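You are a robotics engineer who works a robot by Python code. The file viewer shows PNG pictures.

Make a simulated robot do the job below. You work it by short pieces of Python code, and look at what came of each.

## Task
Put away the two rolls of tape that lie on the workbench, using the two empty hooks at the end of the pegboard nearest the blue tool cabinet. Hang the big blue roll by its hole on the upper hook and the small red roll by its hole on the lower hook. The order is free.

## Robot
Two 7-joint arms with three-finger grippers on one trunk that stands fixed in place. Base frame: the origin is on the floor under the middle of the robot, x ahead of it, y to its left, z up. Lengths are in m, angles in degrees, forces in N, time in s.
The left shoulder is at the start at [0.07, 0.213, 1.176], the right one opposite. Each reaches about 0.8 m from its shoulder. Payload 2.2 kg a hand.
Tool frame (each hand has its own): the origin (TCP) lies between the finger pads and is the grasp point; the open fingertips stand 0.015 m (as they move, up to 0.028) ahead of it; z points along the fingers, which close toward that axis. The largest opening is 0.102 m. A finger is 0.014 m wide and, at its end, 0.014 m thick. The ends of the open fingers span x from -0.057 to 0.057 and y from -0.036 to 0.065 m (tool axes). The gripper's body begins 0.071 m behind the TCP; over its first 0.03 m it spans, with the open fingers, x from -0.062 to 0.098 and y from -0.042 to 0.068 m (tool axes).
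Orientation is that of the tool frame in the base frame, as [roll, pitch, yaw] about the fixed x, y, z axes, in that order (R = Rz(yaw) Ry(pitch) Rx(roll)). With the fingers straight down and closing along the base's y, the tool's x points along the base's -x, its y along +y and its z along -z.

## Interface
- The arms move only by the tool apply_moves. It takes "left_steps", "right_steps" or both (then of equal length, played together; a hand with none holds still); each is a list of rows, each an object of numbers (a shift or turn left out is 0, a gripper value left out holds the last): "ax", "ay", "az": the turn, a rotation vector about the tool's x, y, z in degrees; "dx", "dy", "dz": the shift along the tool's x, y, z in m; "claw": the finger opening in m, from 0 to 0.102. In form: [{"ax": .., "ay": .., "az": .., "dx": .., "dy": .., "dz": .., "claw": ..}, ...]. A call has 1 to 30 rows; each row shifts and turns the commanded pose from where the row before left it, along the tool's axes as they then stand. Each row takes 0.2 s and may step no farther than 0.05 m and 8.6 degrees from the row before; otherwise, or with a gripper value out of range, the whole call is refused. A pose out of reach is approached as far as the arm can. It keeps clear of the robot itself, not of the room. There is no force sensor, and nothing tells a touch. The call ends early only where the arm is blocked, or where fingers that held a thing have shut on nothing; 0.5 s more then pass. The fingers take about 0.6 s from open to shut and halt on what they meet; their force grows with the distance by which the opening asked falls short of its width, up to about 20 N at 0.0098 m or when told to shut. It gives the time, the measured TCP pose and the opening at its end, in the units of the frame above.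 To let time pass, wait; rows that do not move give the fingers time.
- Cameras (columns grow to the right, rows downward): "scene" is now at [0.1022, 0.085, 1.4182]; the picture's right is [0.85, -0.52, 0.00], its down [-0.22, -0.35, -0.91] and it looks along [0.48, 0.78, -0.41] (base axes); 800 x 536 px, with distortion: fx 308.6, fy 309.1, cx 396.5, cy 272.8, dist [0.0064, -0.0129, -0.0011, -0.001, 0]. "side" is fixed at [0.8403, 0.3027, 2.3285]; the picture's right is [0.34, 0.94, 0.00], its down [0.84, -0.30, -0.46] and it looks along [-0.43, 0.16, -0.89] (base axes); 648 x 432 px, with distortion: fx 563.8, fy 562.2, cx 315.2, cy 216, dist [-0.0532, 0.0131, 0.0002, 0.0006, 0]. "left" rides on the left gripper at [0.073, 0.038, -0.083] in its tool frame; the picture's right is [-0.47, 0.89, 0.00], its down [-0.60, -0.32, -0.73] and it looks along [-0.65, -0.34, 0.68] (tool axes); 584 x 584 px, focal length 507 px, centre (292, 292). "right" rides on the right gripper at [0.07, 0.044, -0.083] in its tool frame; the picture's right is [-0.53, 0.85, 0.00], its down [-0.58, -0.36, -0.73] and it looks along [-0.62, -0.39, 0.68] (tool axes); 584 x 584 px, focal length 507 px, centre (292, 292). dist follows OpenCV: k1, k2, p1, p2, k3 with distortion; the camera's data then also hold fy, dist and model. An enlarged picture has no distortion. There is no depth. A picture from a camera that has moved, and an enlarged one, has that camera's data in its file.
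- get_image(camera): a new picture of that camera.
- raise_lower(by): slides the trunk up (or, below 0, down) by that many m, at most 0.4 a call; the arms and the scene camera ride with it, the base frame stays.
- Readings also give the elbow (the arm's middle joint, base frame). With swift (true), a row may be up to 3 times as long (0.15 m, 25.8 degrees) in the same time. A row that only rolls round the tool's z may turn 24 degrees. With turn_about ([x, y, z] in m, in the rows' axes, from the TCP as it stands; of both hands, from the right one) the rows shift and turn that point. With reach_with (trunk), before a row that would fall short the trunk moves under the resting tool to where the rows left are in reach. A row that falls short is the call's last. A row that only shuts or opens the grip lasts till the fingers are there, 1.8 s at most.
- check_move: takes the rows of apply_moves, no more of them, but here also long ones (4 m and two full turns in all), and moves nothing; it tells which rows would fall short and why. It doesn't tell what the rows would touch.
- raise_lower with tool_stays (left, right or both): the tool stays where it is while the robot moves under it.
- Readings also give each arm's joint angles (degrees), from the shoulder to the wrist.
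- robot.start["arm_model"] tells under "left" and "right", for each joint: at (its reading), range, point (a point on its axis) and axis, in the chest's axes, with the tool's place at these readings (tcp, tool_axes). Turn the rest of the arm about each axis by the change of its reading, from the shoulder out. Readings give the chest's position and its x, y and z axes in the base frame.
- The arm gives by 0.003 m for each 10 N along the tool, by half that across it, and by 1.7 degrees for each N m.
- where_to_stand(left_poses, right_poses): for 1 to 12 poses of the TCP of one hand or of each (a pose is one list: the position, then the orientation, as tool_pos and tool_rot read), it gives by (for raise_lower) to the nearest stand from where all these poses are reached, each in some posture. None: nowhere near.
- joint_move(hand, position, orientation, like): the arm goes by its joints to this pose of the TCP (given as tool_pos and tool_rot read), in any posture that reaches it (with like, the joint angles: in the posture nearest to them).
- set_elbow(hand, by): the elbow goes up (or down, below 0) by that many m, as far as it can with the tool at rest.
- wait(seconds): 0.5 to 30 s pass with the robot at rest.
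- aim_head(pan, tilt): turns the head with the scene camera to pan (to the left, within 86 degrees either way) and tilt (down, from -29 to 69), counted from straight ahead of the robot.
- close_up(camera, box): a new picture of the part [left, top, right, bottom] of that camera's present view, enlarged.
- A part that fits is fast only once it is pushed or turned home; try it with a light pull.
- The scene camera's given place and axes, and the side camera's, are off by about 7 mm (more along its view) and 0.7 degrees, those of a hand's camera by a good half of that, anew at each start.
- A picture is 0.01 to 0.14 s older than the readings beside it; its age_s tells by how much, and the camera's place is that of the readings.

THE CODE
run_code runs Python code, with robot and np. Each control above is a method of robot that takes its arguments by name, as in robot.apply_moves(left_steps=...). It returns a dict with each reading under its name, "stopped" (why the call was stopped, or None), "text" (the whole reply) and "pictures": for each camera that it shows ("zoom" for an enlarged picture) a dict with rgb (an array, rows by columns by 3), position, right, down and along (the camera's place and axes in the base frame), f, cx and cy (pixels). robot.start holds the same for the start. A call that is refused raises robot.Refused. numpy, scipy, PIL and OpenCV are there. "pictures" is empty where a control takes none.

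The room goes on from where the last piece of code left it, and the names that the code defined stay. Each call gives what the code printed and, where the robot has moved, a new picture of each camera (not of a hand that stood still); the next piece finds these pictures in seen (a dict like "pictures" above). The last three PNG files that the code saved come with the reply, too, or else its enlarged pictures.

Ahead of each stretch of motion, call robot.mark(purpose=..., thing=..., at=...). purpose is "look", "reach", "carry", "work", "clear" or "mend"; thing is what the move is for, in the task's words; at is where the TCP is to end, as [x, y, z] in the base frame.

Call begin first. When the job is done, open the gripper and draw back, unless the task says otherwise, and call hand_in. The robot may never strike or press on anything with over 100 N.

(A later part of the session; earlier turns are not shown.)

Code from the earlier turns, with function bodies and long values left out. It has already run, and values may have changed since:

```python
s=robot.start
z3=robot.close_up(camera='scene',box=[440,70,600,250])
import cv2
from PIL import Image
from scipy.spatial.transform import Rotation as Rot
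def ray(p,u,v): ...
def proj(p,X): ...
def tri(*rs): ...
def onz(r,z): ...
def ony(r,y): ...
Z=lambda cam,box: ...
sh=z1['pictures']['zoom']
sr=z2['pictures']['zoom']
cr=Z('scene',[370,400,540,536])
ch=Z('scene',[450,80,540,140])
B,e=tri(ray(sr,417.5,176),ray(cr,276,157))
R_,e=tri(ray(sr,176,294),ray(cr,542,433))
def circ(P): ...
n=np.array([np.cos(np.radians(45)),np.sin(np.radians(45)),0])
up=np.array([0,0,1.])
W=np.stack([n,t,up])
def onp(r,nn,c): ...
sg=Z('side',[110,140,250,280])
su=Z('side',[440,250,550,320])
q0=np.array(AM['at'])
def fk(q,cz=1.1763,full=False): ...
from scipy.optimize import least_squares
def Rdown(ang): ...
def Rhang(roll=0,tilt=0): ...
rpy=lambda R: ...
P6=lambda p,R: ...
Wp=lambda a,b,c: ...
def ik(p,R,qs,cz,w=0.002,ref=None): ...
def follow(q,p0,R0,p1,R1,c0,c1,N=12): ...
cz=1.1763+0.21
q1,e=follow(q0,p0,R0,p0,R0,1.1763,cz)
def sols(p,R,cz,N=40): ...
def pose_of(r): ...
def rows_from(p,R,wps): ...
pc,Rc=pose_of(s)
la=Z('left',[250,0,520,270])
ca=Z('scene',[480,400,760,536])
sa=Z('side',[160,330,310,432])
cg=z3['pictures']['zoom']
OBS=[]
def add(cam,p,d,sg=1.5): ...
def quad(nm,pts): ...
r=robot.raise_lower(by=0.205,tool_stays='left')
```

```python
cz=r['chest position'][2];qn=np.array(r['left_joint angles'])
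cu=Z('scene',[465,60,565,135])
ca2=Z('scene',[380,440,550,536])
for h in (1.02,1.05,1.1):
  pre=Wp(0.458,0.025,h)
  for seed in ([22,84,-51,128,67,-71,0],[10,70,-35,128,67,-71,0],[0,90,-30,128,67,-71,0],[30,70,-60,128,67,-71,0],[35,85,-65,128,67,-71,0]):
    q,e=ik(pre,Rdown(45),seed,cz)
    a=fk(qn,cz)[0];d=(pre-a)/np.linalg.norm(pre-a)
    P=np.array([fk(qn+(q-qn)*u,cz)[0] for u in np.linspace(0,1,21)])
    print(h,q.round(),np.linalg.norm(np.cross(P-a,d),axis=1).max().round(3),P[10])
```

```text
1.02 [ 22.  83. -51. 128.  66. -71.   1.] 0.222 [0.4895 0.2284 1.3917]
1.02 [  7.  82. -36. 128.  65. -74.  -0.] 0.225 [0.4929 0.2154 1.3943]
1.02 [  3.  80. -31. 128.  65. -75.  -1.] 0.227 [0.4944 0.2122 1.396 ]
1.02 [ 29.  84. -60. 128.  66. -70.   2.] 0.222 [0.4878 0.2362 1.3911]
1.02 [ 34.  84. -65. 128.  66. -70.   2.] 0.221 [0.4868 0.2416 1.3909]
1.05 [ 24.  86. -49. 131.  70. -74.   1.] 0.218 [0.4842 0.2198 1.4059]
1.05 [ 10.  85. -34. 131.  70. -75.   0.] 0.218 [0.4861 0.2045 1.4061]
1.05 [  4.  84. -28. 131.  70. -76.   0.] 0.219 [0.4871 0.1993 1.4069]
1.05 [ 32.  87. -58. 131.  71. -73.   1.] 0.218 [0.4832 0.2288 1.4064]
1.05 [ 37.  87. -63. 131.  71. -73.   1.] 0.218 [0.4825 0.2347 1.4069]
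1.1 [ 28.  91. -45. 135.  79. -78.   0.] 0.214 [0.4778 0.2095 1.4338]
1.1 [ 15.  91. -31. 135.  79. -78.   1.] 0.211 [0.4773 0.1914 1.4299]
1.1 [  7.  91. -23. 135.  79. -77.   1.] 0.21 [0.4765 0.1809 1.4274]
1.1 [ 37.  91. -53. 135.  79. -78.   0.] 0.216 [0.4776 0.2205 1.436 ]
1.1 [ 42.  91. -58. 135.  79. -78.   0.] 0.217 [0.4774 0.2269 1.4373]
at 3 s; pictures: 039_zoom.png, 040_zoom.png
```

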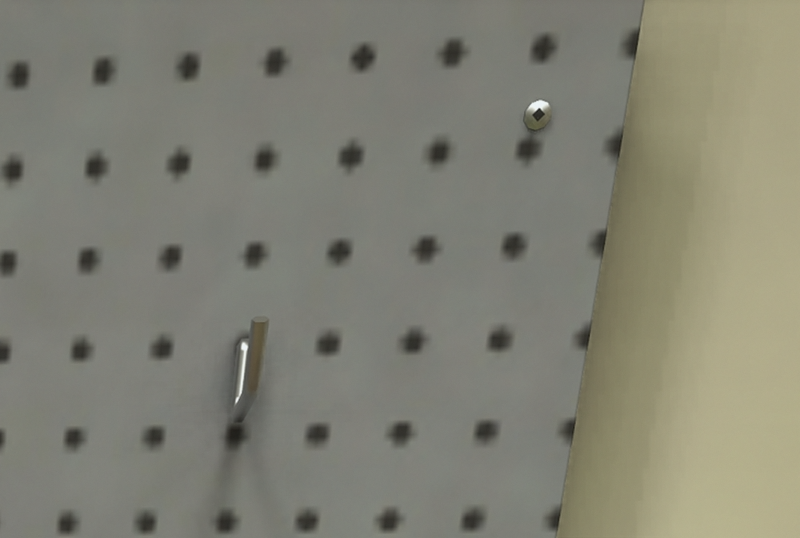

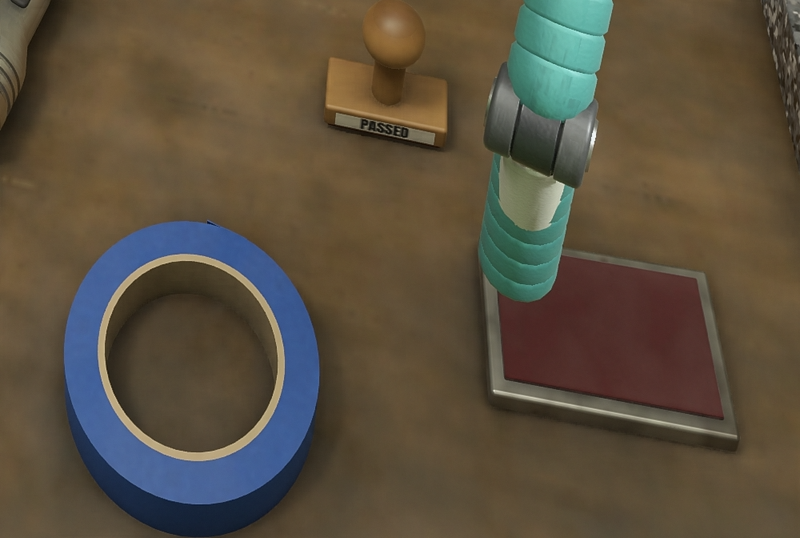

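```python
add('scene',cu,{'Utip':(260,320),'Ubend':(252,393),'Uroot':(243,344),'Urb':(238,415),'screw':(538,114)},3)
add('side',sh,{'screw':(471,350)},2)
add('scene',ca2,{'inkTR':(696,279),'inkBR':(723,416),'inkBL':(504,377)})
pre=Wp(0.458,0.025,1.02)
try:
    r=robot.joint_move(hand='left',position=[float(x) for x in pre],orientation=[float(x) for x in rpy(Rdown(45))],like=[22,83,-51,128,66,-71,1])
    print(r['text'])
except robot.Refused as e: print('refused',e)
```

```text
time: 7.5
left_tool_pos: [0.3059, 0.3402, 1.0201]
left_tool_rot: [-179.9, -0.1, 135.0]
left_width: 0.0999
left_joint angles: [20.2, 83.3, -50.0, 128.0, 65.8, -71.3, 1.1]
left_elbow: [0.1077, 0.5117, 1.3344]
right_tool_pos: [0.4937, -0.105, 1.4679]
right_tool_rot: [-180.0, 0.0, 180.0]
right_width: 0.0996
right_joint angles: [125.0, 17.2, -89.3, 60.5, -64.6, 115.2, -130.7]
right_elbow: [0.3139, -0.2788, 1.5521]
trunk travel left (down, up): [-0.919, 0.021]
chest position: [0.0001, 0.0, 1.3811]
chest axes: [[1.0, 0.0, 0.0], [0.0, 1.0, 0.0], [0.0, 0.0, 1.0]]
head pan, tilt: [58.5, 24.5]
at 8 s; pictures: scene, left, side
```

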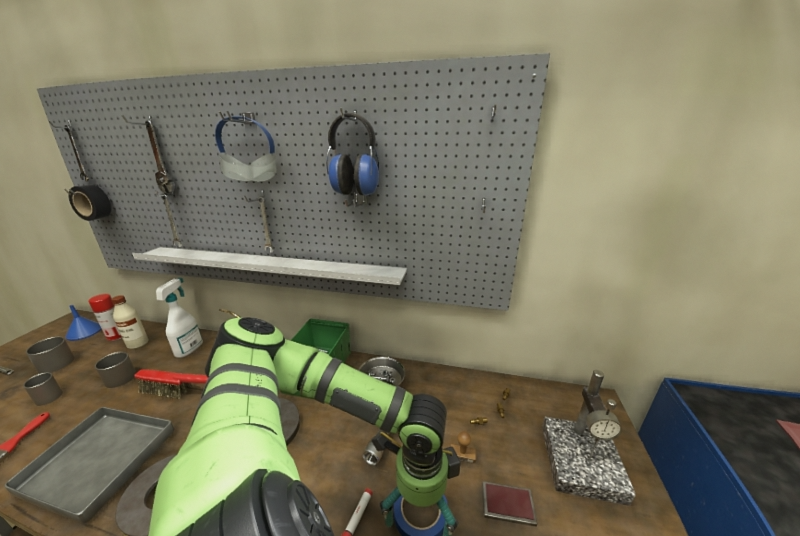

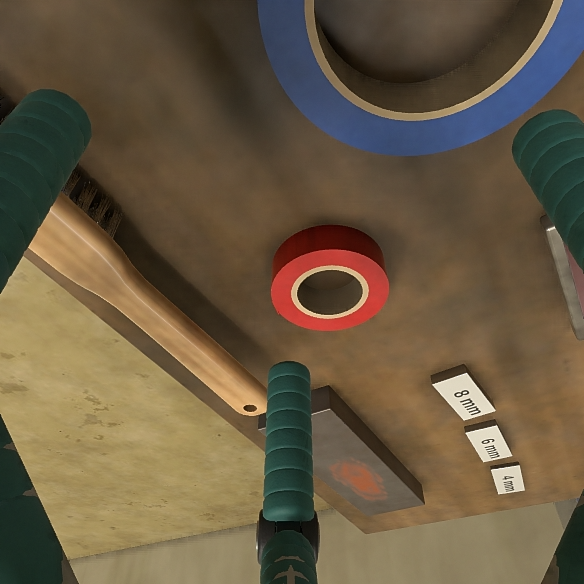

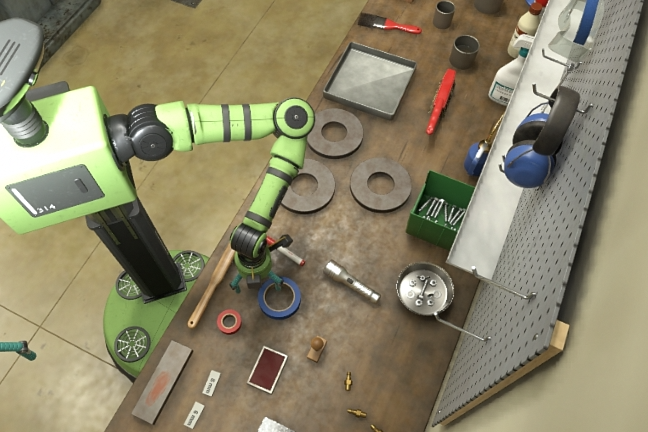

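```python
l2=seen['left'];r2=r
lb=Z('left',[400,350,560,510])
lr=Z('left',[255,205,405,355])
ch2=Z('scene',[440,170,540,240])
```

```text
at 8 s; pictures: 043_zoom.png, 044_zoom.png, 045_zoom.png
```

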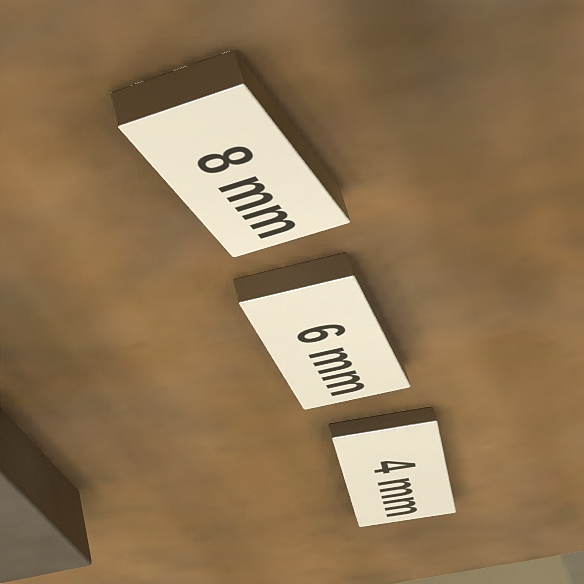

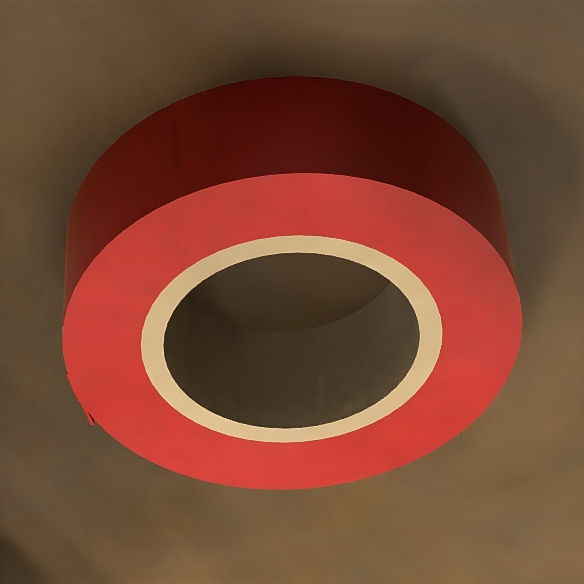

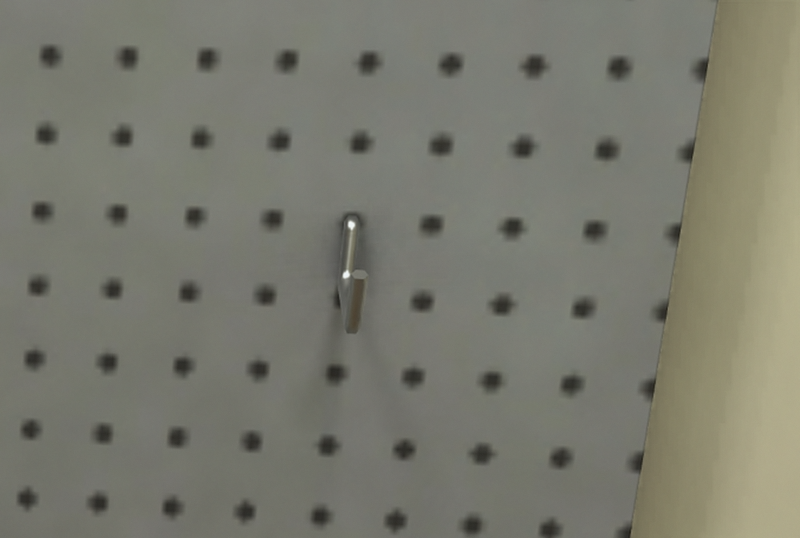

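```python
add('left',lb,{**quad('8',[(243,84),(349.5,221),(233,256.5),(118,126)]),**quad('6',[(354,276),(410,386),(304,409),(239,302.5)]),**quad('4',[(437,421),(455,512),(360,527),(332,437.5)])})
add('scene',ch2,{'Ltip':(360,275),'Lbend':(353,326),'Lroot':(352,221),'Lrb':(346,278)},3)
def core_edge(p,col,seed,N=24):
    im=p['rgb'].astype(float);r_,g,b=im[...,0],im[...,1],im[...,2]
    m=((b-r_>10) if col=='b' else (r_>1.75*g)).astype(np.uint8)
    m=cv2.morphologyEx(m,cv2.MORPH_OPEN,np.ones((3,3),np.uint8))
    out=[]
    for a in np.linspace(0,2*np.pi,N,endpoint=False):
        for d in np.arange(0,400,0.25):
            u,v=seed[0]+d*np.cos(a),seed[1]+d*np.sin(a)
            if not(0<=u<m.shape[1]-1 and 0<=v<m.shape[0]-1):break
            if m[int(round(v)),int(round(u))]: out.append((u,v));break
    return out
CIR=[('side',sr,'B',core_edge(sr,'b',(417,176))),('scene',cr,'B',core_edge(cr,'b',(276,157))),('scene',ca2,'B',core_edge(ca2,'b',(191,357))),('left',l2,'B',core_edge(l2,'b',(425,30))),
     ('side',sr,'R',core_edge(sr,'r',(176,294))),('scene',cr,'R',core_edge(cr,'r',(542,433))),('left',lr,'R',core_edge(lr,'r',(291,340)))]
cams=['scene','side','left'];CE={c:np.zeros(6) for c in cams}
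def cor(p,e):
    if isinstance(e,str): e=CE[e]
    Rm=np.stack([p['right'],p['down'],p['along']],1);R2=Rm@Rot.from_rotvec(e[3:]).as_matrix()
    q=dict(p);q['position']=p['position']+Rm@e[:3];q['right'],q['down'],q['along']=R2.T
    return q
EXTRA=[]
def ba(verbose=True):
    global PTS,CIRC
    names=sorted({o[2] for o in OBS if sum(x[2]==o[2] for x in OBS)>1})
    X0=np.concatenate([tri(*[ray(o[1],o[3],o[4]) for o in OBS if o[2]==k])[0] for k in names])
    keys=sorted({tuple(o[1]['position']) for o in OBS+CIR if o[0]!='side'})
    nk=len(keys)
    x0=np.r_[np.zeros(18),B,0.04,R_,0.02,np.zeros(6*nk),X0]
    def f(x):
        E={c:x[6*i:6*i+6] for i,c in enumerate(cams)};res=[];cache={}
        def C(c,p):
            if id(p) not in cache:
                e=E[c].copy()
                if c!='side': i=keys.index(tuple(p['position']));e=e+x[26+6*i:32+6*i]
                cache[id(p)]=cor(p,e)
            return cache[id(p)]
        for c in cams:
            k=0.55 if c=='left' else 1
            res+=list(E[c]/(k*np.array([.004,.004,.007,.007,.007,.007])))
        res+=list((x[26:26+6*nk].reshape(-1,6)/np.array([.0005]*3+[.0012]*3)).ravel())
        X=x[26+6*nk:].reshape(-1,3)
        for c,p,k,u,v,sg_ in OBS:
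            if k in names: res+=list((proj(C(c,p),X[names.index(k)])[0]-[u,v])/sg_)
        for c,p,k,pts in CIR:
            cc=x[18:22] if k=='B' else x[22:26];q=C(c,p)
            res+=[(np.linalg.norm(onz(ray(q,*a),cc[2])[:2]-cc[:2])-cc[3])/0.0007 for a in pts]
        for g in EXTRA: res+=list(g(E,dict(zip(names,X))))
        return np.array(res)
    o=least_squares(f,x0,loss='soft_l1',x_scale=0.01)
    x=o.x;sd=np.sqrt(np.diag(np.linalg.inv(o.jac.T@o.jac)))
    for i,c in enumerate(cams): CE[c]=x[6*i:6*i+6];print(c,CE[c][:3],np.degrees(CE[c][3:]),'sd',sd[6*i:6*i+3])
    PTS=dict(zip(names,x[26+6*nk:].reshape(-1,3)));SD=dict(zip(names,sd[26+6*nk:].reshape(-1,3)));CIRC={'B':x[18:22],'R':x[22:26]}
    print('rms',np.sqrt((o.fun**2).mean()),np.abs(o.fun).max());print(CIRC,sd[18:26])
    for k in names:
        if k[0] in 'LUs' or k.endswith('TL'): print(k,W@PTS[k],SD[k])
ba()
pc,Rc=pose_of(r2)
for a in (90,210,330):
    F=pc+Rc@np.array([0.057*np.cos(np.radians(a)),0.057*np.sin(np.radians(a)),0.015])
    print(a,proj(l2,F),proj(cor(l2,'left'),F))
p0_,R0_=pose_of(s)
for a in (90,210,330):
    F=p0_+R0_@np.array([0.057*np.cos(np.radians(a)),0.057*np.sin(np.radians(a)),0.015])
    print(a,proj(cg,F),proj(cor(cg,'scene'),F),proj(sg,F),proj(cor(sg,'side'),F))
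```

```text
scene [ 0.0009 -0.0036  0.0023] [-0.2018  0.0296  0.5519] sd [0.0023 0.0034 0.0027]
side [ 0.0013 -0.0046 -0.0028] [ 0.0978  0.0168 -0.1633] sd [0.0038 0.0042 0.0047]
left [-0.0002 -0.0018  0.0012] [0.4358 0.0385 0.072 ] sd [0.0017 0.0026 0.0025]
rms 0.3147810625819351 1.975666569405474
{'B': array([0.3403, 0.3836, 0.9224, 0.0412]), 'R': array([0.3587, 0.2406, 0.9166, 0.0206])} [0.0016 0.0019 0.0035 0.0002 0.0017 0.002  0.0034 0.0001]
4TL [ 0.4749 -0.3813  0.9014] [0.0022 0.0024 0.0037]
6TL [ 0.4717 -0.2944  0.9036] [0.0019 0.0022 0.0036]
8TL [ 0.4685 -0.2084  0.9055] [0.0018 0.0021 0.0035]
Lbend [ 0.8715 -0.0465  1.451 ] [0.0024 0.0023 0.0035]
Lrb [ 0.9526 -0.0463  1.4468] [0.0026 0.0025 0.0037]
Lroot [ 0.9561 -0.0463  1.4663] [0.0026 0.0025 0.0037]
Ltip [ 0.8643 -0.0463  1.4685] [0.0025 0.0023 0.0035]
Ubend [ 0.8836 -0.0461  1.6532] [0.0028 0.0024 0.0035]
Urb [ 0.9522 -0.0455  1.6496] [0.0029 0.0025 0.0035]
Uroot [ 0.9566 -0.0455  1.6697] [0.0029 0.0025 0.0035]
Utip [ 0.8744 -0.0458  1.6713] [0.0028 0.0024 0.0035]
inkTL [ 0.5962 -0.1025  0.911 ] [0.0018 0.002  0.0038]
screw [ 0.9568 -0.1235  1.7288] [0.003  0.0026 0.0036]
90 [[523.8881 141.5693]] [[526.5194 152.4701]]
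210 [[282.8095 366.1336]] [[283.2076 376.1783]]
330 [[ 57.107  124.8124]] [[ 55.4859 136.2965]]
90 [[298.3213 455.7987]] [[295.9154 460.7488]] [[413.4778 266.6368]] [[411.6239 275.8961]]
210 [[693.7292 504.7458]] [[695.6046 508.4186]] [[298.7754 377.0978]] [[296.799  386.0088]]
330 [[444.0865 588.2649]] [[444.3682 598.8935]] [[263.2182 242.4472]] [[261.8044 251.2849]]
at 8 s; pictures: none, as the robot has not moved
```

```python
def finger_pts(p,R,a,rad,z0,z1,rf=0.007):
    c=np.array([rad*np.cos(np.radians(a)),rad*np.sin(np.radians(a)),0]);th=np.linspace(0,2*np.pi,48,endpoint=False)
    ring=np.c_[np.cos(th),np.sin(th),0*th]
    P=np.r_[c+ring*rf+[0,0,z0],c+ring*rf+[0,0,z1-0.001],c+ring*(rf-0.001)+[0,0,z1]]
    return p+P@R.T
im=l2['rgb'].astype(int);m=((im[...,1]-im[...,0]>10)&(im[...,1]>=im[...,2])).astype(np.uint8)
m=cv2.morphologyEx(m,cv2.MORPH_OPEN,np.ones((3,3),np.uint8))
cs=np.concatenate([c[:,0] for c in cv2.findContours(m,cv2.RETR_EXTERNAL,cv2.CHAIN_APPROX_NONE)[0] if len(c)>100])
cs=cs[(cs>2).all(1)&(cs<581).all(1)]
FP={a:cs[np.linalg.norm(cs-c,axis=1)<75][::10] for a,c in {90:(548,137),210:(289,373),330:(55,122)}.items()}
pl2,Rl2=pose_of(r2)
def fing(E,X):
    res=[];q=cor(l2,E['left'])
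    for a,pts in FP.items():
        P=proj(q,finger_pts(pl2,Rl2,a,0.057,-0.03,0.016));h=P[cv2.convexHull(P.astype(np.float32),returnPoints=False)[:,0]]
        e=np.roll(h,-1,0)-h;nn=np.c_[e[:,1],-e[:,0]];nn/=np.linalg.norm(nn,axis=1)[:,None]
        if ((h.mean(0)-h)*nn).sum(1).mean()>0: nn=-nn
        res+=[((x-h)*nn).sum(1).max()/6 for x in pts]
    for c,p,a,uv,sg_ in [('scene',cg,90,(286,465),4),('scene',cg,210,(693,510),5),('side',sg,90,(413,272),4),('side',sg,210,(297,385),4)]:
        F=p0_+R0_@np.array([0.057*np.cos(np.radians(a)),0.057*np.sin(np.radians(a)),0.016])
        res+=list((proj(cor(p,E[c]),F)[0]-uv)/sg_)
    res+=[(X['8TL'][2]-X['4TL'][2]-0.004)/0.0005]
    return res
EXTRA[:]=[fing];ba();print(np.round(fing(CE,PTS),1))
def ringpts(c,r_,ax=up):
    a=np.cross(ax,[1,0,0.1]);a/=np.linalg.norm(a);b=np.cross(ax,a);th=np.linspace(0,2*np.pi,90)
    return c+r_*(np.outer(np.cos(th),a)+np.outer(np.sin(th),b))
def overlay(p,cam,sets,fn,sc=1):
    im=cv2.resize(np.ascontiguousarray(p['rgb']),None,fx=sc,fy=sc,interpolation=cv2.INTER_CUBIC)
    for S in sets:
        for u,v in proj(cor(p,cam),S): cv2.circle(im,(int(round((u+.5)*sc-.5)),int(round((v+.5)*sc-.5))),1,(255,255,0),-1)
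    Image.fromarray(im).save(fn)
cB,cR=CIRC['B'][:3],CIRC['R'][:3]
overlay(l2,'left',[finger_pts(pl2,Rl2,a,0.057,-0.02,0.016) for a in FP]+[ringpts(cB,0.056),ringpts(cB,0.038),ringpts(cB-0.025*up,0.038),ringpts(cR,0.031),ringpts(cR,0.0175),ringpts(cR-0.019*up,0.031)],'o.png',1.5)
```

```text
scene [ 0.0032 -0.0031  0.0021] [-0.4196 -0.0302  0.5474] sd [0.0014 0.0016 0.0018]
side [ 0.0022 -0.0015 -0.0004] [ 0.1392 -0.1479 -0.1616] sd [0.0038 0.0028 0.0039]
left [-0.002  -0.0008  0.0056] [ 0.445   0.0347 -0.0141] sd [0.0005 0.0005 0.0006]
rms 0.39197592361985767 2.2838829000581766
{'B': array([0.3403, 0.3801, 0.9209, 0.0412]), 'R': array([0.3589, 0.2374, 0.9152, 0.0205])} [0.0012 0.0009 0.0015 0.0001 0.0012 0.0011 0.0013 0.0001]
4TL [ 0.4729 -0.3835  0.8998] [0.0019 0.0017 0.0015]
6TL [ 0.4696 -0.2967  0.902 ] [0.0017 0.0015 0.0015]
8TL [ 0.4663 -0.2108  0.9038] [0.0014 0.0013 0.0015]
Lbend [ 0.8703 -0.0482  1.4476] [0.0021 0.0017 0.002 ]
Lrb [ 0.9513 -0.0478  1.4431] [0.0023 0.0019 0.0023]
Lroot [ 0.9549 -0.0479  1.4625] [0.0023 0.0019 0.0023]
Ltip [ 0.8632 -0.0479  1.4651] [0.0021 0.0017 0.002 ]
Ubend [ 0.8828 -0.0478  1.6501] [0.0023 0.0019 0.002 ]
Urb [ 0.9514 -0.0471  1.6463] [0.0024 0.0021 0.0021]
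Uroot [ 0.9558 -0.0471  1.6663] [0.0024 0.0021 0.0021]
Utip [ 0.8736 -0.0475  1.6682] [0.0023 0.0019 0.002 ]
inkTL [ 0.5938 -0.105   0.9094] [0.0015 0.0013 0.002 ]
screw [ 0.9562 -0.125   1.7254] [0.0025 0.0021 0.0023]
[-0.  -0.1 -0.2 -0.2 -0.2 -0.5 -0.5 -0.5 -0.6 -0.9 -0.9 -1.1 -0.3 -0.3
 -0.1  0.   0.  -0.4 -0.4 -0.3 -0.4 -0.1 -0.2 -0.3 -0.3 -0.3 -0.3 -0.2
 -0.3 -0.3 -0.4 -0.4 -0.1 -0.2 -0.1 -0.4 -0.4 -0.3 -0.3 -0.9 -0.7 -0.7
 -0.5 -0.6 -0.4 -0.4 -0.1 -0.   0.1  0.1  0.1 -0.1  0.6 -1.5 -1.4 -0.6
  0.5  0.3  0.8 -0.5  0.1]
at 8 s; pictures: o.png
```

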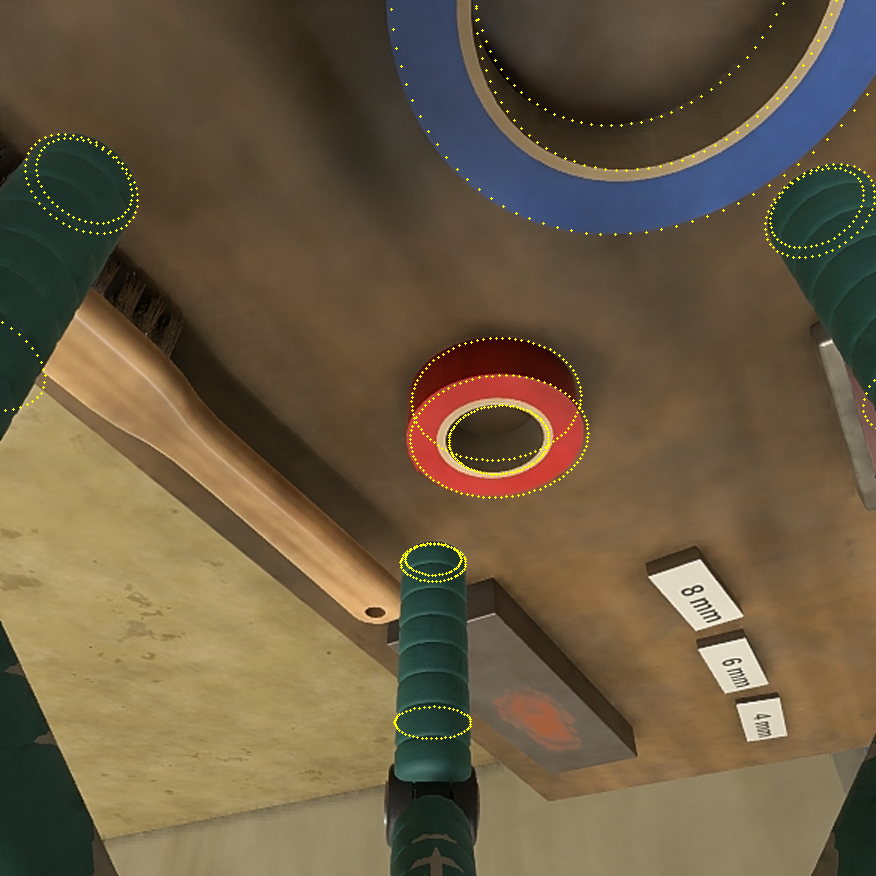

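```python
def ease(u): return 0.5-0.5*np.cos(np.pi*u)
def slerp(R0,R1,u): return Rot.from_rotvec(Rot.from_matrix(R1@R0.T).as_rotvec()*u).as_matrix()@R0
def line(p0,R0,p1,R1,N,claw=None):
    return [(p0+(p1-p0)*ease(k/N),slerp(R0,R1,ease(k/N)),claw) for k in range(1,N+1)]
CMD=[pre.copy(),Rdown(45)]
def show(r):
    p,R=pose_of(r);print('stopped',r['stopped'],'t',r['time'],'pos',p,'ntz',W@p,'rot',r['left_tool_rot'],'w',r['left_width'],'q',r['left_joint angles'],'chest',r['chest position'][2],'err',p-CMD[0])
def go(wps):
    global r
    r=robot.apply_moves(left_steps=rows_from(CMD[0],CMD[1],wps))
    CMD[0],CMD[1]=wps[-1][0].copy(),wps[-1][1].copy()
    show(r)
    if r['stopped']: print(r['text']);CMD[0],CMD[1]=pose_of(r)
    return r
Rg=Rdown(45);pg=np.r_[cB[:2],0.927]-0.0507*n
robot.mark(purpose='reach',thing='big blue roll of tape',at=[float(x) for x in pg])
go(line(*CMD,pg,Rg,5,0.06))
if not r['stopped']:
    go([(pg,Rg,0.013)])
```

```text
stopped None t 9.0 pos [0.3057 0.3431 0.9269] ntz [0.4588 0.0264 0.9269] rot [-179.9, -0.2, 135.0] w 0.0579 q [14.5, 72.9, -55.2, 115.0, 54.9, -64.0, -1.2] chest 1.3811 err [ 0.0013 -0.0011 -0.0001]
stopped None t 9.7 pos [0.3055 0.3434 0.9273] ntz [0.4588 0.0268 0.9273] rot [-180.0, -0.1, 135.0] w 0.019 q [14.4, 73.1, -55.2, 115.2, 54.7, -63.9, -1.1] chest 1.3811 err [ 0.0011 -0.0008  0.0003]
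at 10 s; pictures: scene, left, side
```

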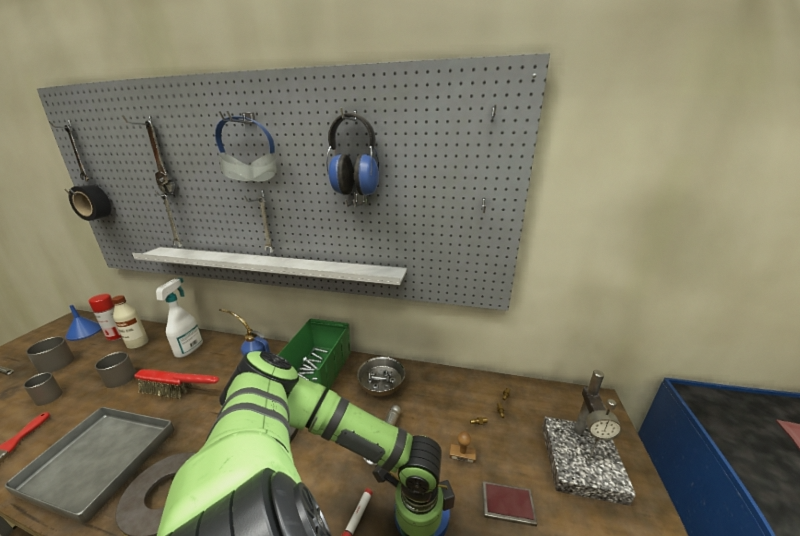

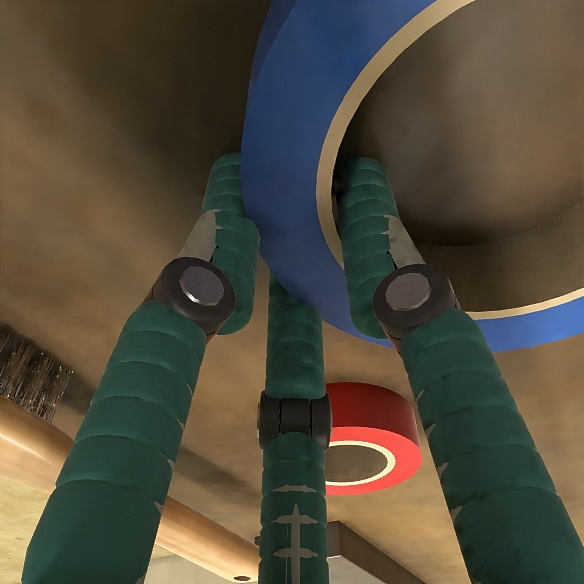

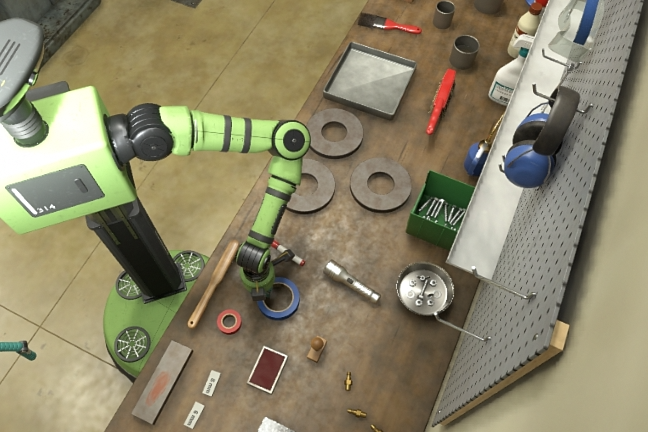

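```python
l3=seen['left'];r3=r
def fit_in_hand(p,rr,pts,rad,c0,cam='left'):
    pt,Rt=pose_of(rr);q=cor(p,cam)
    def f(x):
        c=pt+Rt@x[:3];ax=Rt@np.array([x[3],x[4],1]);ax/=np.linalg.norm(ax)
        return np.r_[[(np.linalg.norm(onp(ray(q,*a),ax,c@ax)-c)-rad)/0.0003 for a in pts],x[3:]/0.1]
    o=least_squares(f,np.r_[c0,0,0],loss='cauchy',x_scale=0.01);return o.x,np.median(np.abs(o.fun))
pts=[q for q in core_edge(l3,'b',(470,170),60) if not(q[1]>150 and 335<q[0]<480)]
xb,e=fit_in_hand(l3,r3,pts,0.0412,[0,0.051,0.006]);print(xb,e)
pt,Rt=pose_of(r3)
overlay(l3,'left',[ringpts(cB,0.056),ringpts(cB,0.038),ringpts(cB-0.025*up,0.038),ringpts(cR,0.031),ringpts(cR,0.0175),ringpts(cR-0.019*up,0.031)]+[finger_pts(pt,Rt,a,0.0175,0,0.028) for a in FP],'o.png',1.5)
def trap(N,na=4):
    v=np.minimum(1,np.minimum(np.arange(N)+0.7,np.arange(N)[::-1]+0.7)/na);return np.cumsum(v)/v.sum()
def bez(Ps,R0,R1,N,ua=0,ub=1,claw=None,na=4):
    from math import comb
    Ps=np.array(Ps);k=len(Ps)-1;u=np.linspace(0,1,400)
    C=sum(comb(k,i)*np.outer(u**i*(1-u)**(k-i),Ps[i]) for i in range(k+1))
    S=np.r_[0,np.cumsum(np.linalg.norm(np.diff(C,axis=0),axis=1))];S/=S[-1]
    out=[]
    for x in trap(N,na):
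        w=np.clip((x-ua)/(ub-ua),0,1);w=0.5*w+0.5*ease(w)
        out.append((np.array([np.interp(x,S,C[:,j]) for j in range(3)]),slerp(R0,R1,w),claw))
    return out
def lim(wps):
    rows=rows_from(*CMD,wps)
    print(len(rows),'max step',max(np.linalg.norm([x['dx'],x['dy'],x['dz']]) for x in rows),max(np.linalg.norm([x['ax'],x['ay'],x['az']]) for x in rows))
    print(robot.check_move(left_steps=rows)['text'])
Rh=Rhang(0,0);pU=Wp(0.82,-0.0475,1.597)
path=bez([pg,pg+0.25*up,pU-0.12*n-0.1*up,pU],Rg,Rh,22,0.07,0.92,0.0)
lim(path+[(Wp(0.885,-0.0475,1.597),Rh),(Wp(0.905,-0.0475,1.585),Rh),(Wp(0.907,-0.0475,1.561),Rh)])
q=np.array(r['left_joint angles'])
for w in path[::2]+[path[-1]]:
    q,e=ik(w[0],w[1],q,cz);print(W@w[0],q.round(),W@fk(q,cz,True)[2][3])
```

```text
[-0.0013  0.047   0.0059 -0.0004 -0.0025] 0.14144766000069586
25 max step 0.06499999999999996 7.374054197362684
every row is in reach
[0.4587 0.0281 0.9344] [ 15.  74. -55. 116.  56. -64.  -1.] [0.4311 0.2715 1.283 ]
[0.4622 0.0271 0.9811] [ 17.  79. -52. 123.  61. -68.  -0.] [0.4353 0.2796 1.3118]
[0.4784 0.0222 1.0612] [ 23.  87. -47. 133.  64. -76.   4.] [0.4359 0.2898 1.353 ]
[0.5052 0.0143 1.1415] [ 31.  89. -39. 139.  65. -87.   6.] [0.4352 0.2926 1.3727]
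[0.5395 0.0047 1.2188] [  40.   85.  -33.  141.   62. -101.    4.] [0.4432 0.2818 1.3657]
[ 0.5794 -0.0059  1.2932] [  51.   79.  -32.  139.   51. -111.   -4.] [0.4586 0.2573 1.353 ]
[ 0.624  -0.0169  1.3649] [  60.   74.  -35.  134.   36. -113.  -16.] [0.4711 0.234  1.3516]
[ 0.6726 -0.0278  1.4339] [  67.   70.  -38.  125.   22. -106.  -26.] [0.4803 0.2145 1.356 ]
[ 0.7252 -0.0378  1.5   ] [ 74.  66. -41. 112.  12. -95. -34.] [0.4894 0.1904 1.3633]
[ 0.7802 -0.0453  1.5602] [ 82.  59. -43.  95.   7. -82. -41.] [0.4982 0.1565 1.379 ]
[ 0.8143 -0.0474  1.5922] [ 89.  54. -44.  82.   6. -75. -47.] [0.5016 0.1287 1.3988]
[ 0.82   -0.0475  1.597 ] [ 90.  53. -44.  79.   6. -74. -48.] [0.5017 0.1242 1.4026]
at 10 s; pictures: scene, side, o.png
```

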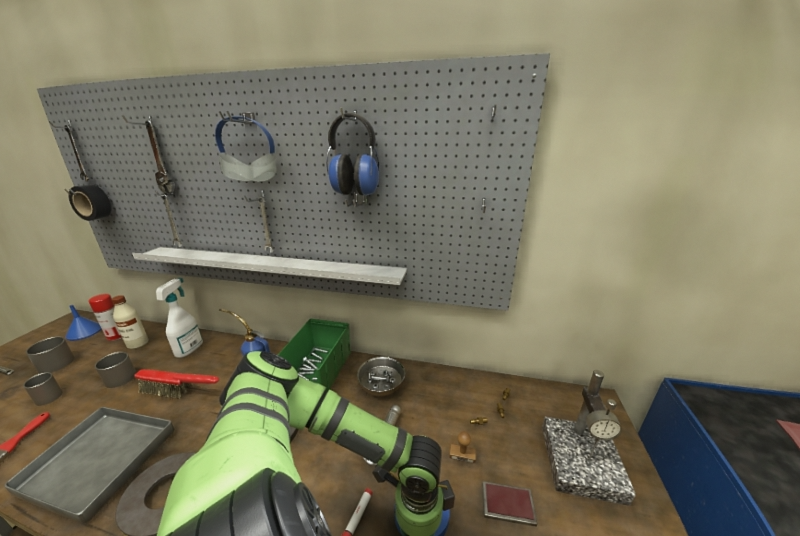

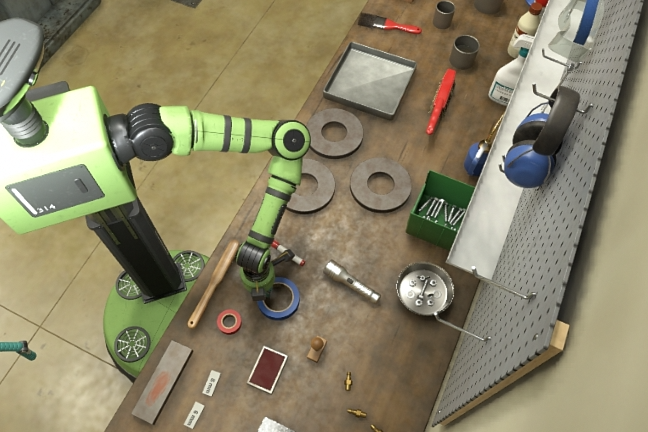

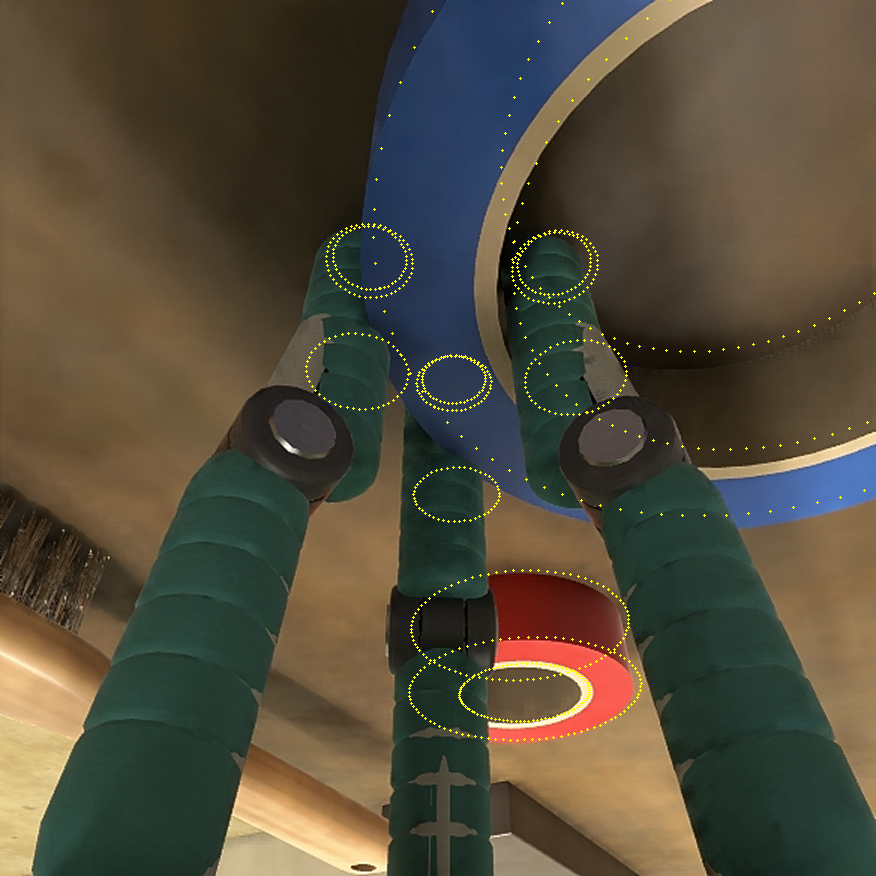

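```python
def hookpts(k):
    P=[PTS[k+x] for x in ('tip','bend','rb','root')]
    return np.concatenate([np.linspace(a,b,12) for a,b in zip(P,P[1:])])
pU=Wp(0.815,-0.0465,1.599)
path=bez([pg,pg+0.2*up,pU-0.06*n-0.33*up,pU],Rg,Rh,22,0.08,0.93,0.0)
H=np.r_[hookpts('U'),hookpts('L')]
rim=ringpts(np.array([0,0.047,0.031]),0.056)
cl=min(np.linalg.norm((w[0]+rim@w[1].T)[:,None]-H,axis=2).min() for w in path);print('clear',cl)
q=np.array(r['left_joint angles']);Q=[]
for w in path:
    q,e=ik(w[0],w[1],q,cz);Q.append(q)
print(np.min(Q,0).round(),np.max(Q,0).round())
if cl>0.02:
    robot.mark(purpose='carry',thing='big blue roll of tape',at=[float(x) for x in Wp(0.905,-0.0465,1.566)])
    go(path)
    zs=Z('side',[400,220,560,340])
```

```text
clear 0.033889411129106775
[ 15.  53. -55.  81.   5. -99. -49.] [ 89.  85. -36. 129.  66. -64.  -0.]
stopped stopped in row 7 (left hand): the held thing left the tool; the commanded pose is now the measured one t 11.5 pos [0.3577 0.3769 1.0918] ntz [0.5194 0.0136 1.0918] rot [168.3, 0.0, 135.0] w 0.0002 q [27.4, 85.5, -42.7, 129.3, 65.3, -80.7, -0.3] chest 1.3811 err [-0.2515 -0.1665 -0.5072]
time: 11.5
left_tool_pos: [0.3577, 0.3769, 1.0918]
left_tool_rot: [168.3, 0.0, 135.0]
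left_width: 0.0002
left_joint angles: [27.4, 85.5, -42.7, 129.3, 65.3, -80.7, -0.3]
left_elbow: [0.1049, 0.5131, 1.3512]
right_tool_pos: [0.4939, -0.1048, 1.4678]
right_tool_rot: [-180.0, 0.0, 180.0]
right_width: 0.0996
right_joint angles: [125.0, 17.2, -89.3, 60.5, -64.6, 115.2, -130.7]
right_elbow: [0.3139, -0.2788, 1.5521]
left joints allow a turn about the tool's z of: [170.0, -170.0]
trunk travel left (down, up): [-0.918, 0.022]
chest position: [0.0003, 0.0, 1.3811]
chest axes: [[1.0, 0.0, -0.0001], [0.0, 1.0, 0.0], [0.0001, 0.0, 1.0]]
head pan, tilt: [58.5, 24.5]
stopped in row 7 (left hand): the held thing left the tool; the commanded pose is now the measured one
at 12 s; pictures: scene, left, side, 052_zoom.png
```

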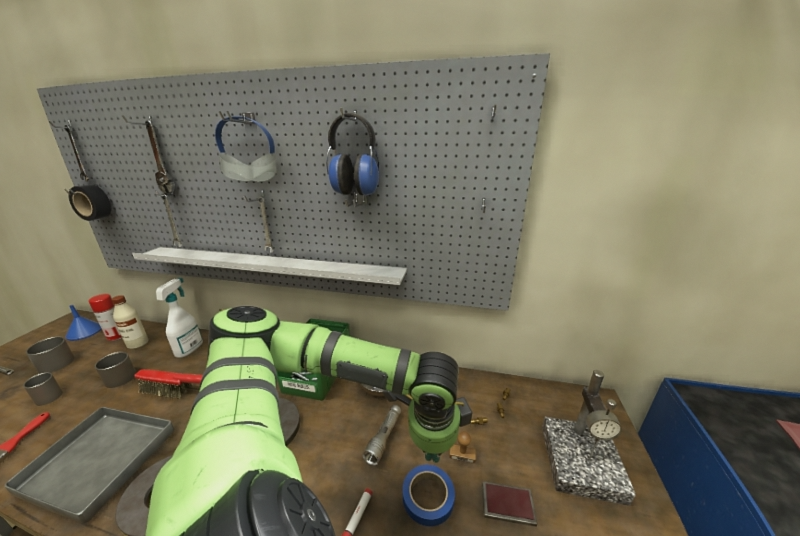

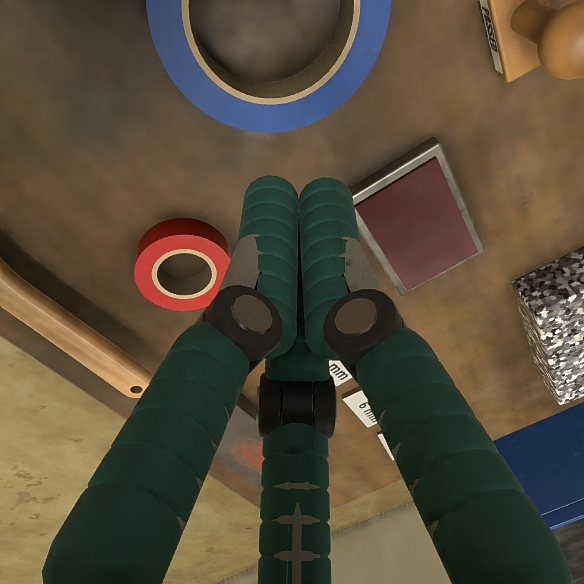

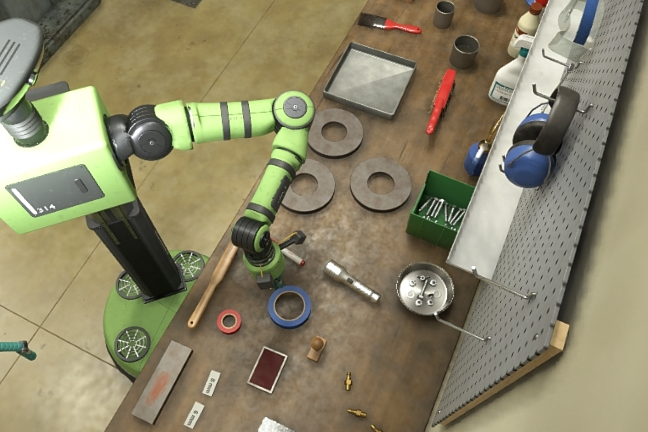

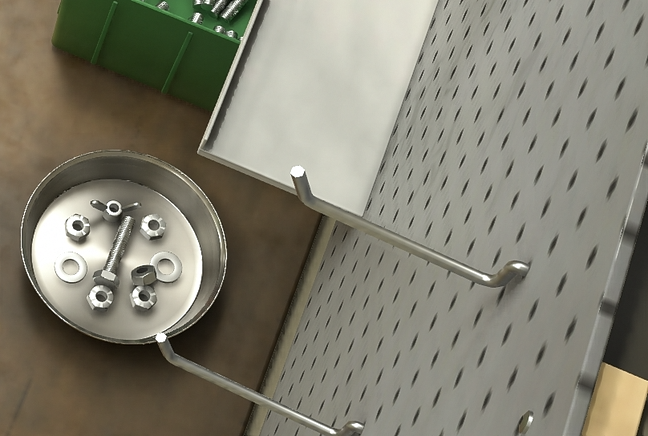

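```python
l4=seen['left'];r4=r
def intool(p,rr,uv,a,off):
    pt,Rt=pose_of(rr);o,d=ray(cor(p,'left'),*uv);o=Rt.T@(o-pt);d=Rt.T@d
    er=np.array([np.cos(np.radians(a)),np.sin(np.radians(a)),0]);et=np.cross(up,er);et*=np.sign(et@o)
    X=onp((o,d),et,off);return np.array([X@er,X[2]])
for nm,p,rr,d in [('closed',l4,r4,{(90,'k'):(354,316),(90,'t'):(326,202),(330,'k'):(251,313),(330,'t'):(270,200)}),('grip',l3,r3,{(90,'k'):(408,292),(90,'t'):(365,180),(330,'k'):(201,284),(330,'t'):(233,178)})]:
    for (a,k),uv in d.items(): print(nm,a,k,intool(p,rr,uv,a,0.0095 if k=='k' else 0))
a=np.concatenate([np.clip(255*(x['rgb'][130:470,140:480]/255.)**0.6,0,255).astype(np.uint8) for x in (l3,l4)],1)
Image.fromarray(cv2.resize(a,None,fx=2.2,fy=2.2,interpolation=cv2.INTER_CUBIC)).save('cmp.png')
sb=Z('side',[230,260,350,350]);cb2=Z('scene',[380,420,540,536])
Image.fromarray(sb['rgb']).save('sb.png');Image.fromarray(cb2['rgb']).save('cb2.png')
```

```text
closed 90 k [ 0.0154 -0.025 ]
closed 90 t [0.0082 0.0221]
closed 330 k [ 0.0152 -0.0249]
closed 330 t [0.0077 0.0225]
grip 90 k [ 0.0225 -0.0215]
grip 90 t [0.0163 0.0271]
grip 330 k [ 0.0272 -0.0232]
grip 330 t [0.0207 0.023 ]
at 12 s; pictures: cmp.png, sb.png, cb2.png
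```

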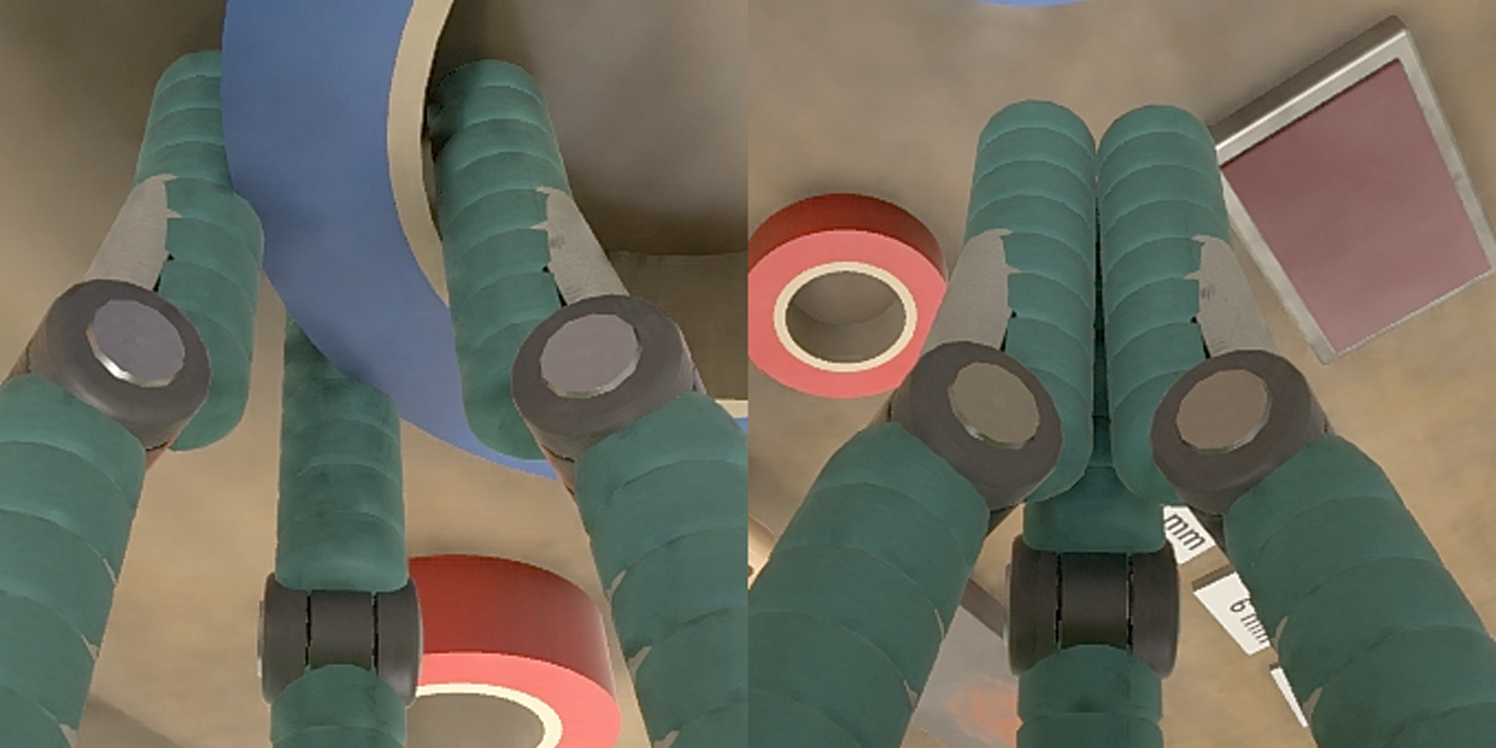

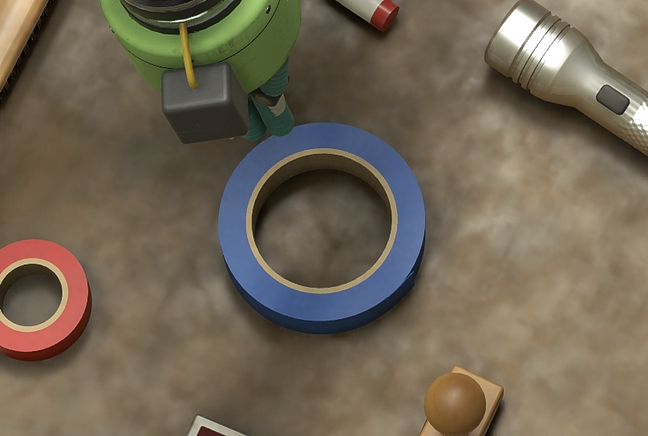

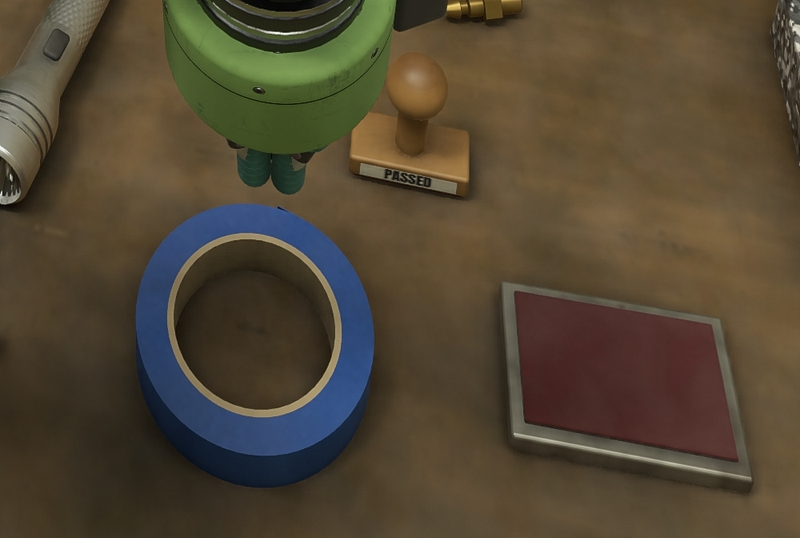

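```python
def cam_in_tool(p,rr):
    pt,Rt=pose_of(rr);return Rt.T@(p['position']-pt),Rt.T@np.stack([p['right'],p['down'],p['along']],1)
for p,rr in [(s['pictures']['left'],s),(l2,r2),(l3,r3),(l4,r4)]:
    a,b=cam_in_tool(p,rr);print(a,b.T.ravel(),p['age_s'])
CT=cam_in_tool(s['pictures']['left'],s)
def toolcam(p):
    q=dict(p);q['position']=CT[0];q['right'],q['down'],q['along']=CT[1].T;return q
def tool_of(p):
    Rm=np.stack([p['right'],p['down'],p['along']],1);Rt=Rm@CT[1].T;return p['position']-Rt@CT[0],Rt
def intool(p,uv,a,off):
    o,d=ray(cor(toolcam(p),'left'),*uv)
    er=np.array([np.cos(np.radians(a)),np.sin(np.radians(a)),0]);et=np.cross(up,er);et*=np.sign(et@o)
    X=onp((o,d),et,off);return np.array([X@er,X[2]])
for nm,p,d in [('closed',l4,{(90,'k'):(354,316),(90,'t'):(326,202),(330,'k'):(251,313),(330,'t'):(270,200)}),('grip',l3,{(90,'k'):(408,292),(90,'t'):(365,180),(330,'k'):(201,284),(330,'t'):(233,178)})]:
    for (a,k),uv in d.items(): print(nm,a,k,intool(p,uv,a,0.0095 if k=='k' else 0))
for c,p,seed in [('side',sb,(322,221)),('scene',cb2,(254,325)),('left',l4,(270,30))]:
    print(c,circ([onz(ray(cor(p,c),*a),cB[2]) for a in core_edge(p,'b',seed)]))
print(tool_of(l2),tool_of(l3),tool_of(l4))
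```

```text
[ 0.0737  0.0394 -0.0826] [-0.466   0.8849  0.0023 -0.6052 -0.3167 -0.7304 -0.6455 -0.3418  0.6831] 0.099
[ 0.074   0.0395 -0.0826] [-0.4646  0.8856 -0.002  -0.604  -0.3185 -0.7306 -0.6476 -0.3382  0.6829] 0.11
[ 0.0744  0.0372 -0.0833] [-0.4662  0.8847 -0.0017 -0.6018 -0.3186 -0.7324 -0.6484 -0.3405  0.6809] 0.105
[ 0.0723  0.0393 -0.0841] [-0.4664  0.8846  0.0014 -0.6049 -0.3178 -0.7301 -0.6454 -0.3414  0.6833] 0.121
closed 90 k [ 0.015  -0.0223]
closed 90 t [0.0077 0.0255]
closed 330 k [ 0.016  -0.0227]
closed 330 t [0.0085 0.025 ]
grip 90 k [ 0.0246 -0.021 ]
grip 90 t [0.0183 0.0278]
grip 330 k [ 0.0253 -0.0208]
grip 330 t [0.0189 0.0263]
side (array([0.3732, 0.3976]), np.float64(0.04126968966204172))
scene (array([0.3731, 0.3972]), np.float64(0.04116312290832373))
left (array([0.3734, 0.3969]), np.float64(0.04124670765736621))
(array([0.3062, 0.3406, 1.0202]), array([[-0.7083,  0.7061,  0.0017],
       [ 0.706 ,  0.7083,  0.001 ],
       [-0.0005,  0.002 , -1.0001]])) (array([0.3038, 0.3422, 0.9283]), array([[-0.7069,  0.7074,  0.0034],
       [ 0.7073,  0.7069, -0.0004],
       [-0.0027,  0.0023, -1.    ]])) (array([0.3584, 0.3757, 1.0933]), array([[-0.7068,  0.6927,  0.1442],
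       [ 0.7075,  0.6919,  0.144 ],
       [-0.    ,  0.2038, -0.979 ]]))
at 12 s; pictures: none, as the robot has not moved
```

```python
CT=cam_in_tool(l2,r2)
cB=np.array([0.3732,0.3972,0.9209])
pg=np.r_[cB[:2],0.9255];Rg=Rdown(65)
robot.mark(purpose='mend',thing='big blue roll of tape',at=[float(x) for x in pg])
path=bez([CMD[0],pg+0.1*up,pg+0.05*up,pg],CMD[1],Rg,7,0,0.8,0.025,na=3)
go(path)
if not r['stopped']:
    go([(pg,Rg,0.066)])
```

```text
stopped None t 13.5 pos [0.3744 0.3964 0.9287] ntz [0.545  0.0156 0.9287] rot [179.9, 0.0, 155.1] w 0.0232 q [20.0, 66.8, -48.5, 96.4, 63.4, -67.9, 0.3] chest 1.3801 err [ 0.0012 -0.0008  0.0032]
stopped None t 14.5 pos [0.3744 0.3972 0.9259] ntz [0.5456 0.0161 0.9259] rot [-180.0, 0.0, 155.1] w 0.0611 q [19.9, 66.8, -48.6, 96.4, 63.3, -67.7, 0.3] chest 1.3804 err [0.0012 0.     0.0004]
at 14 s; pictures: scene, left, side
```

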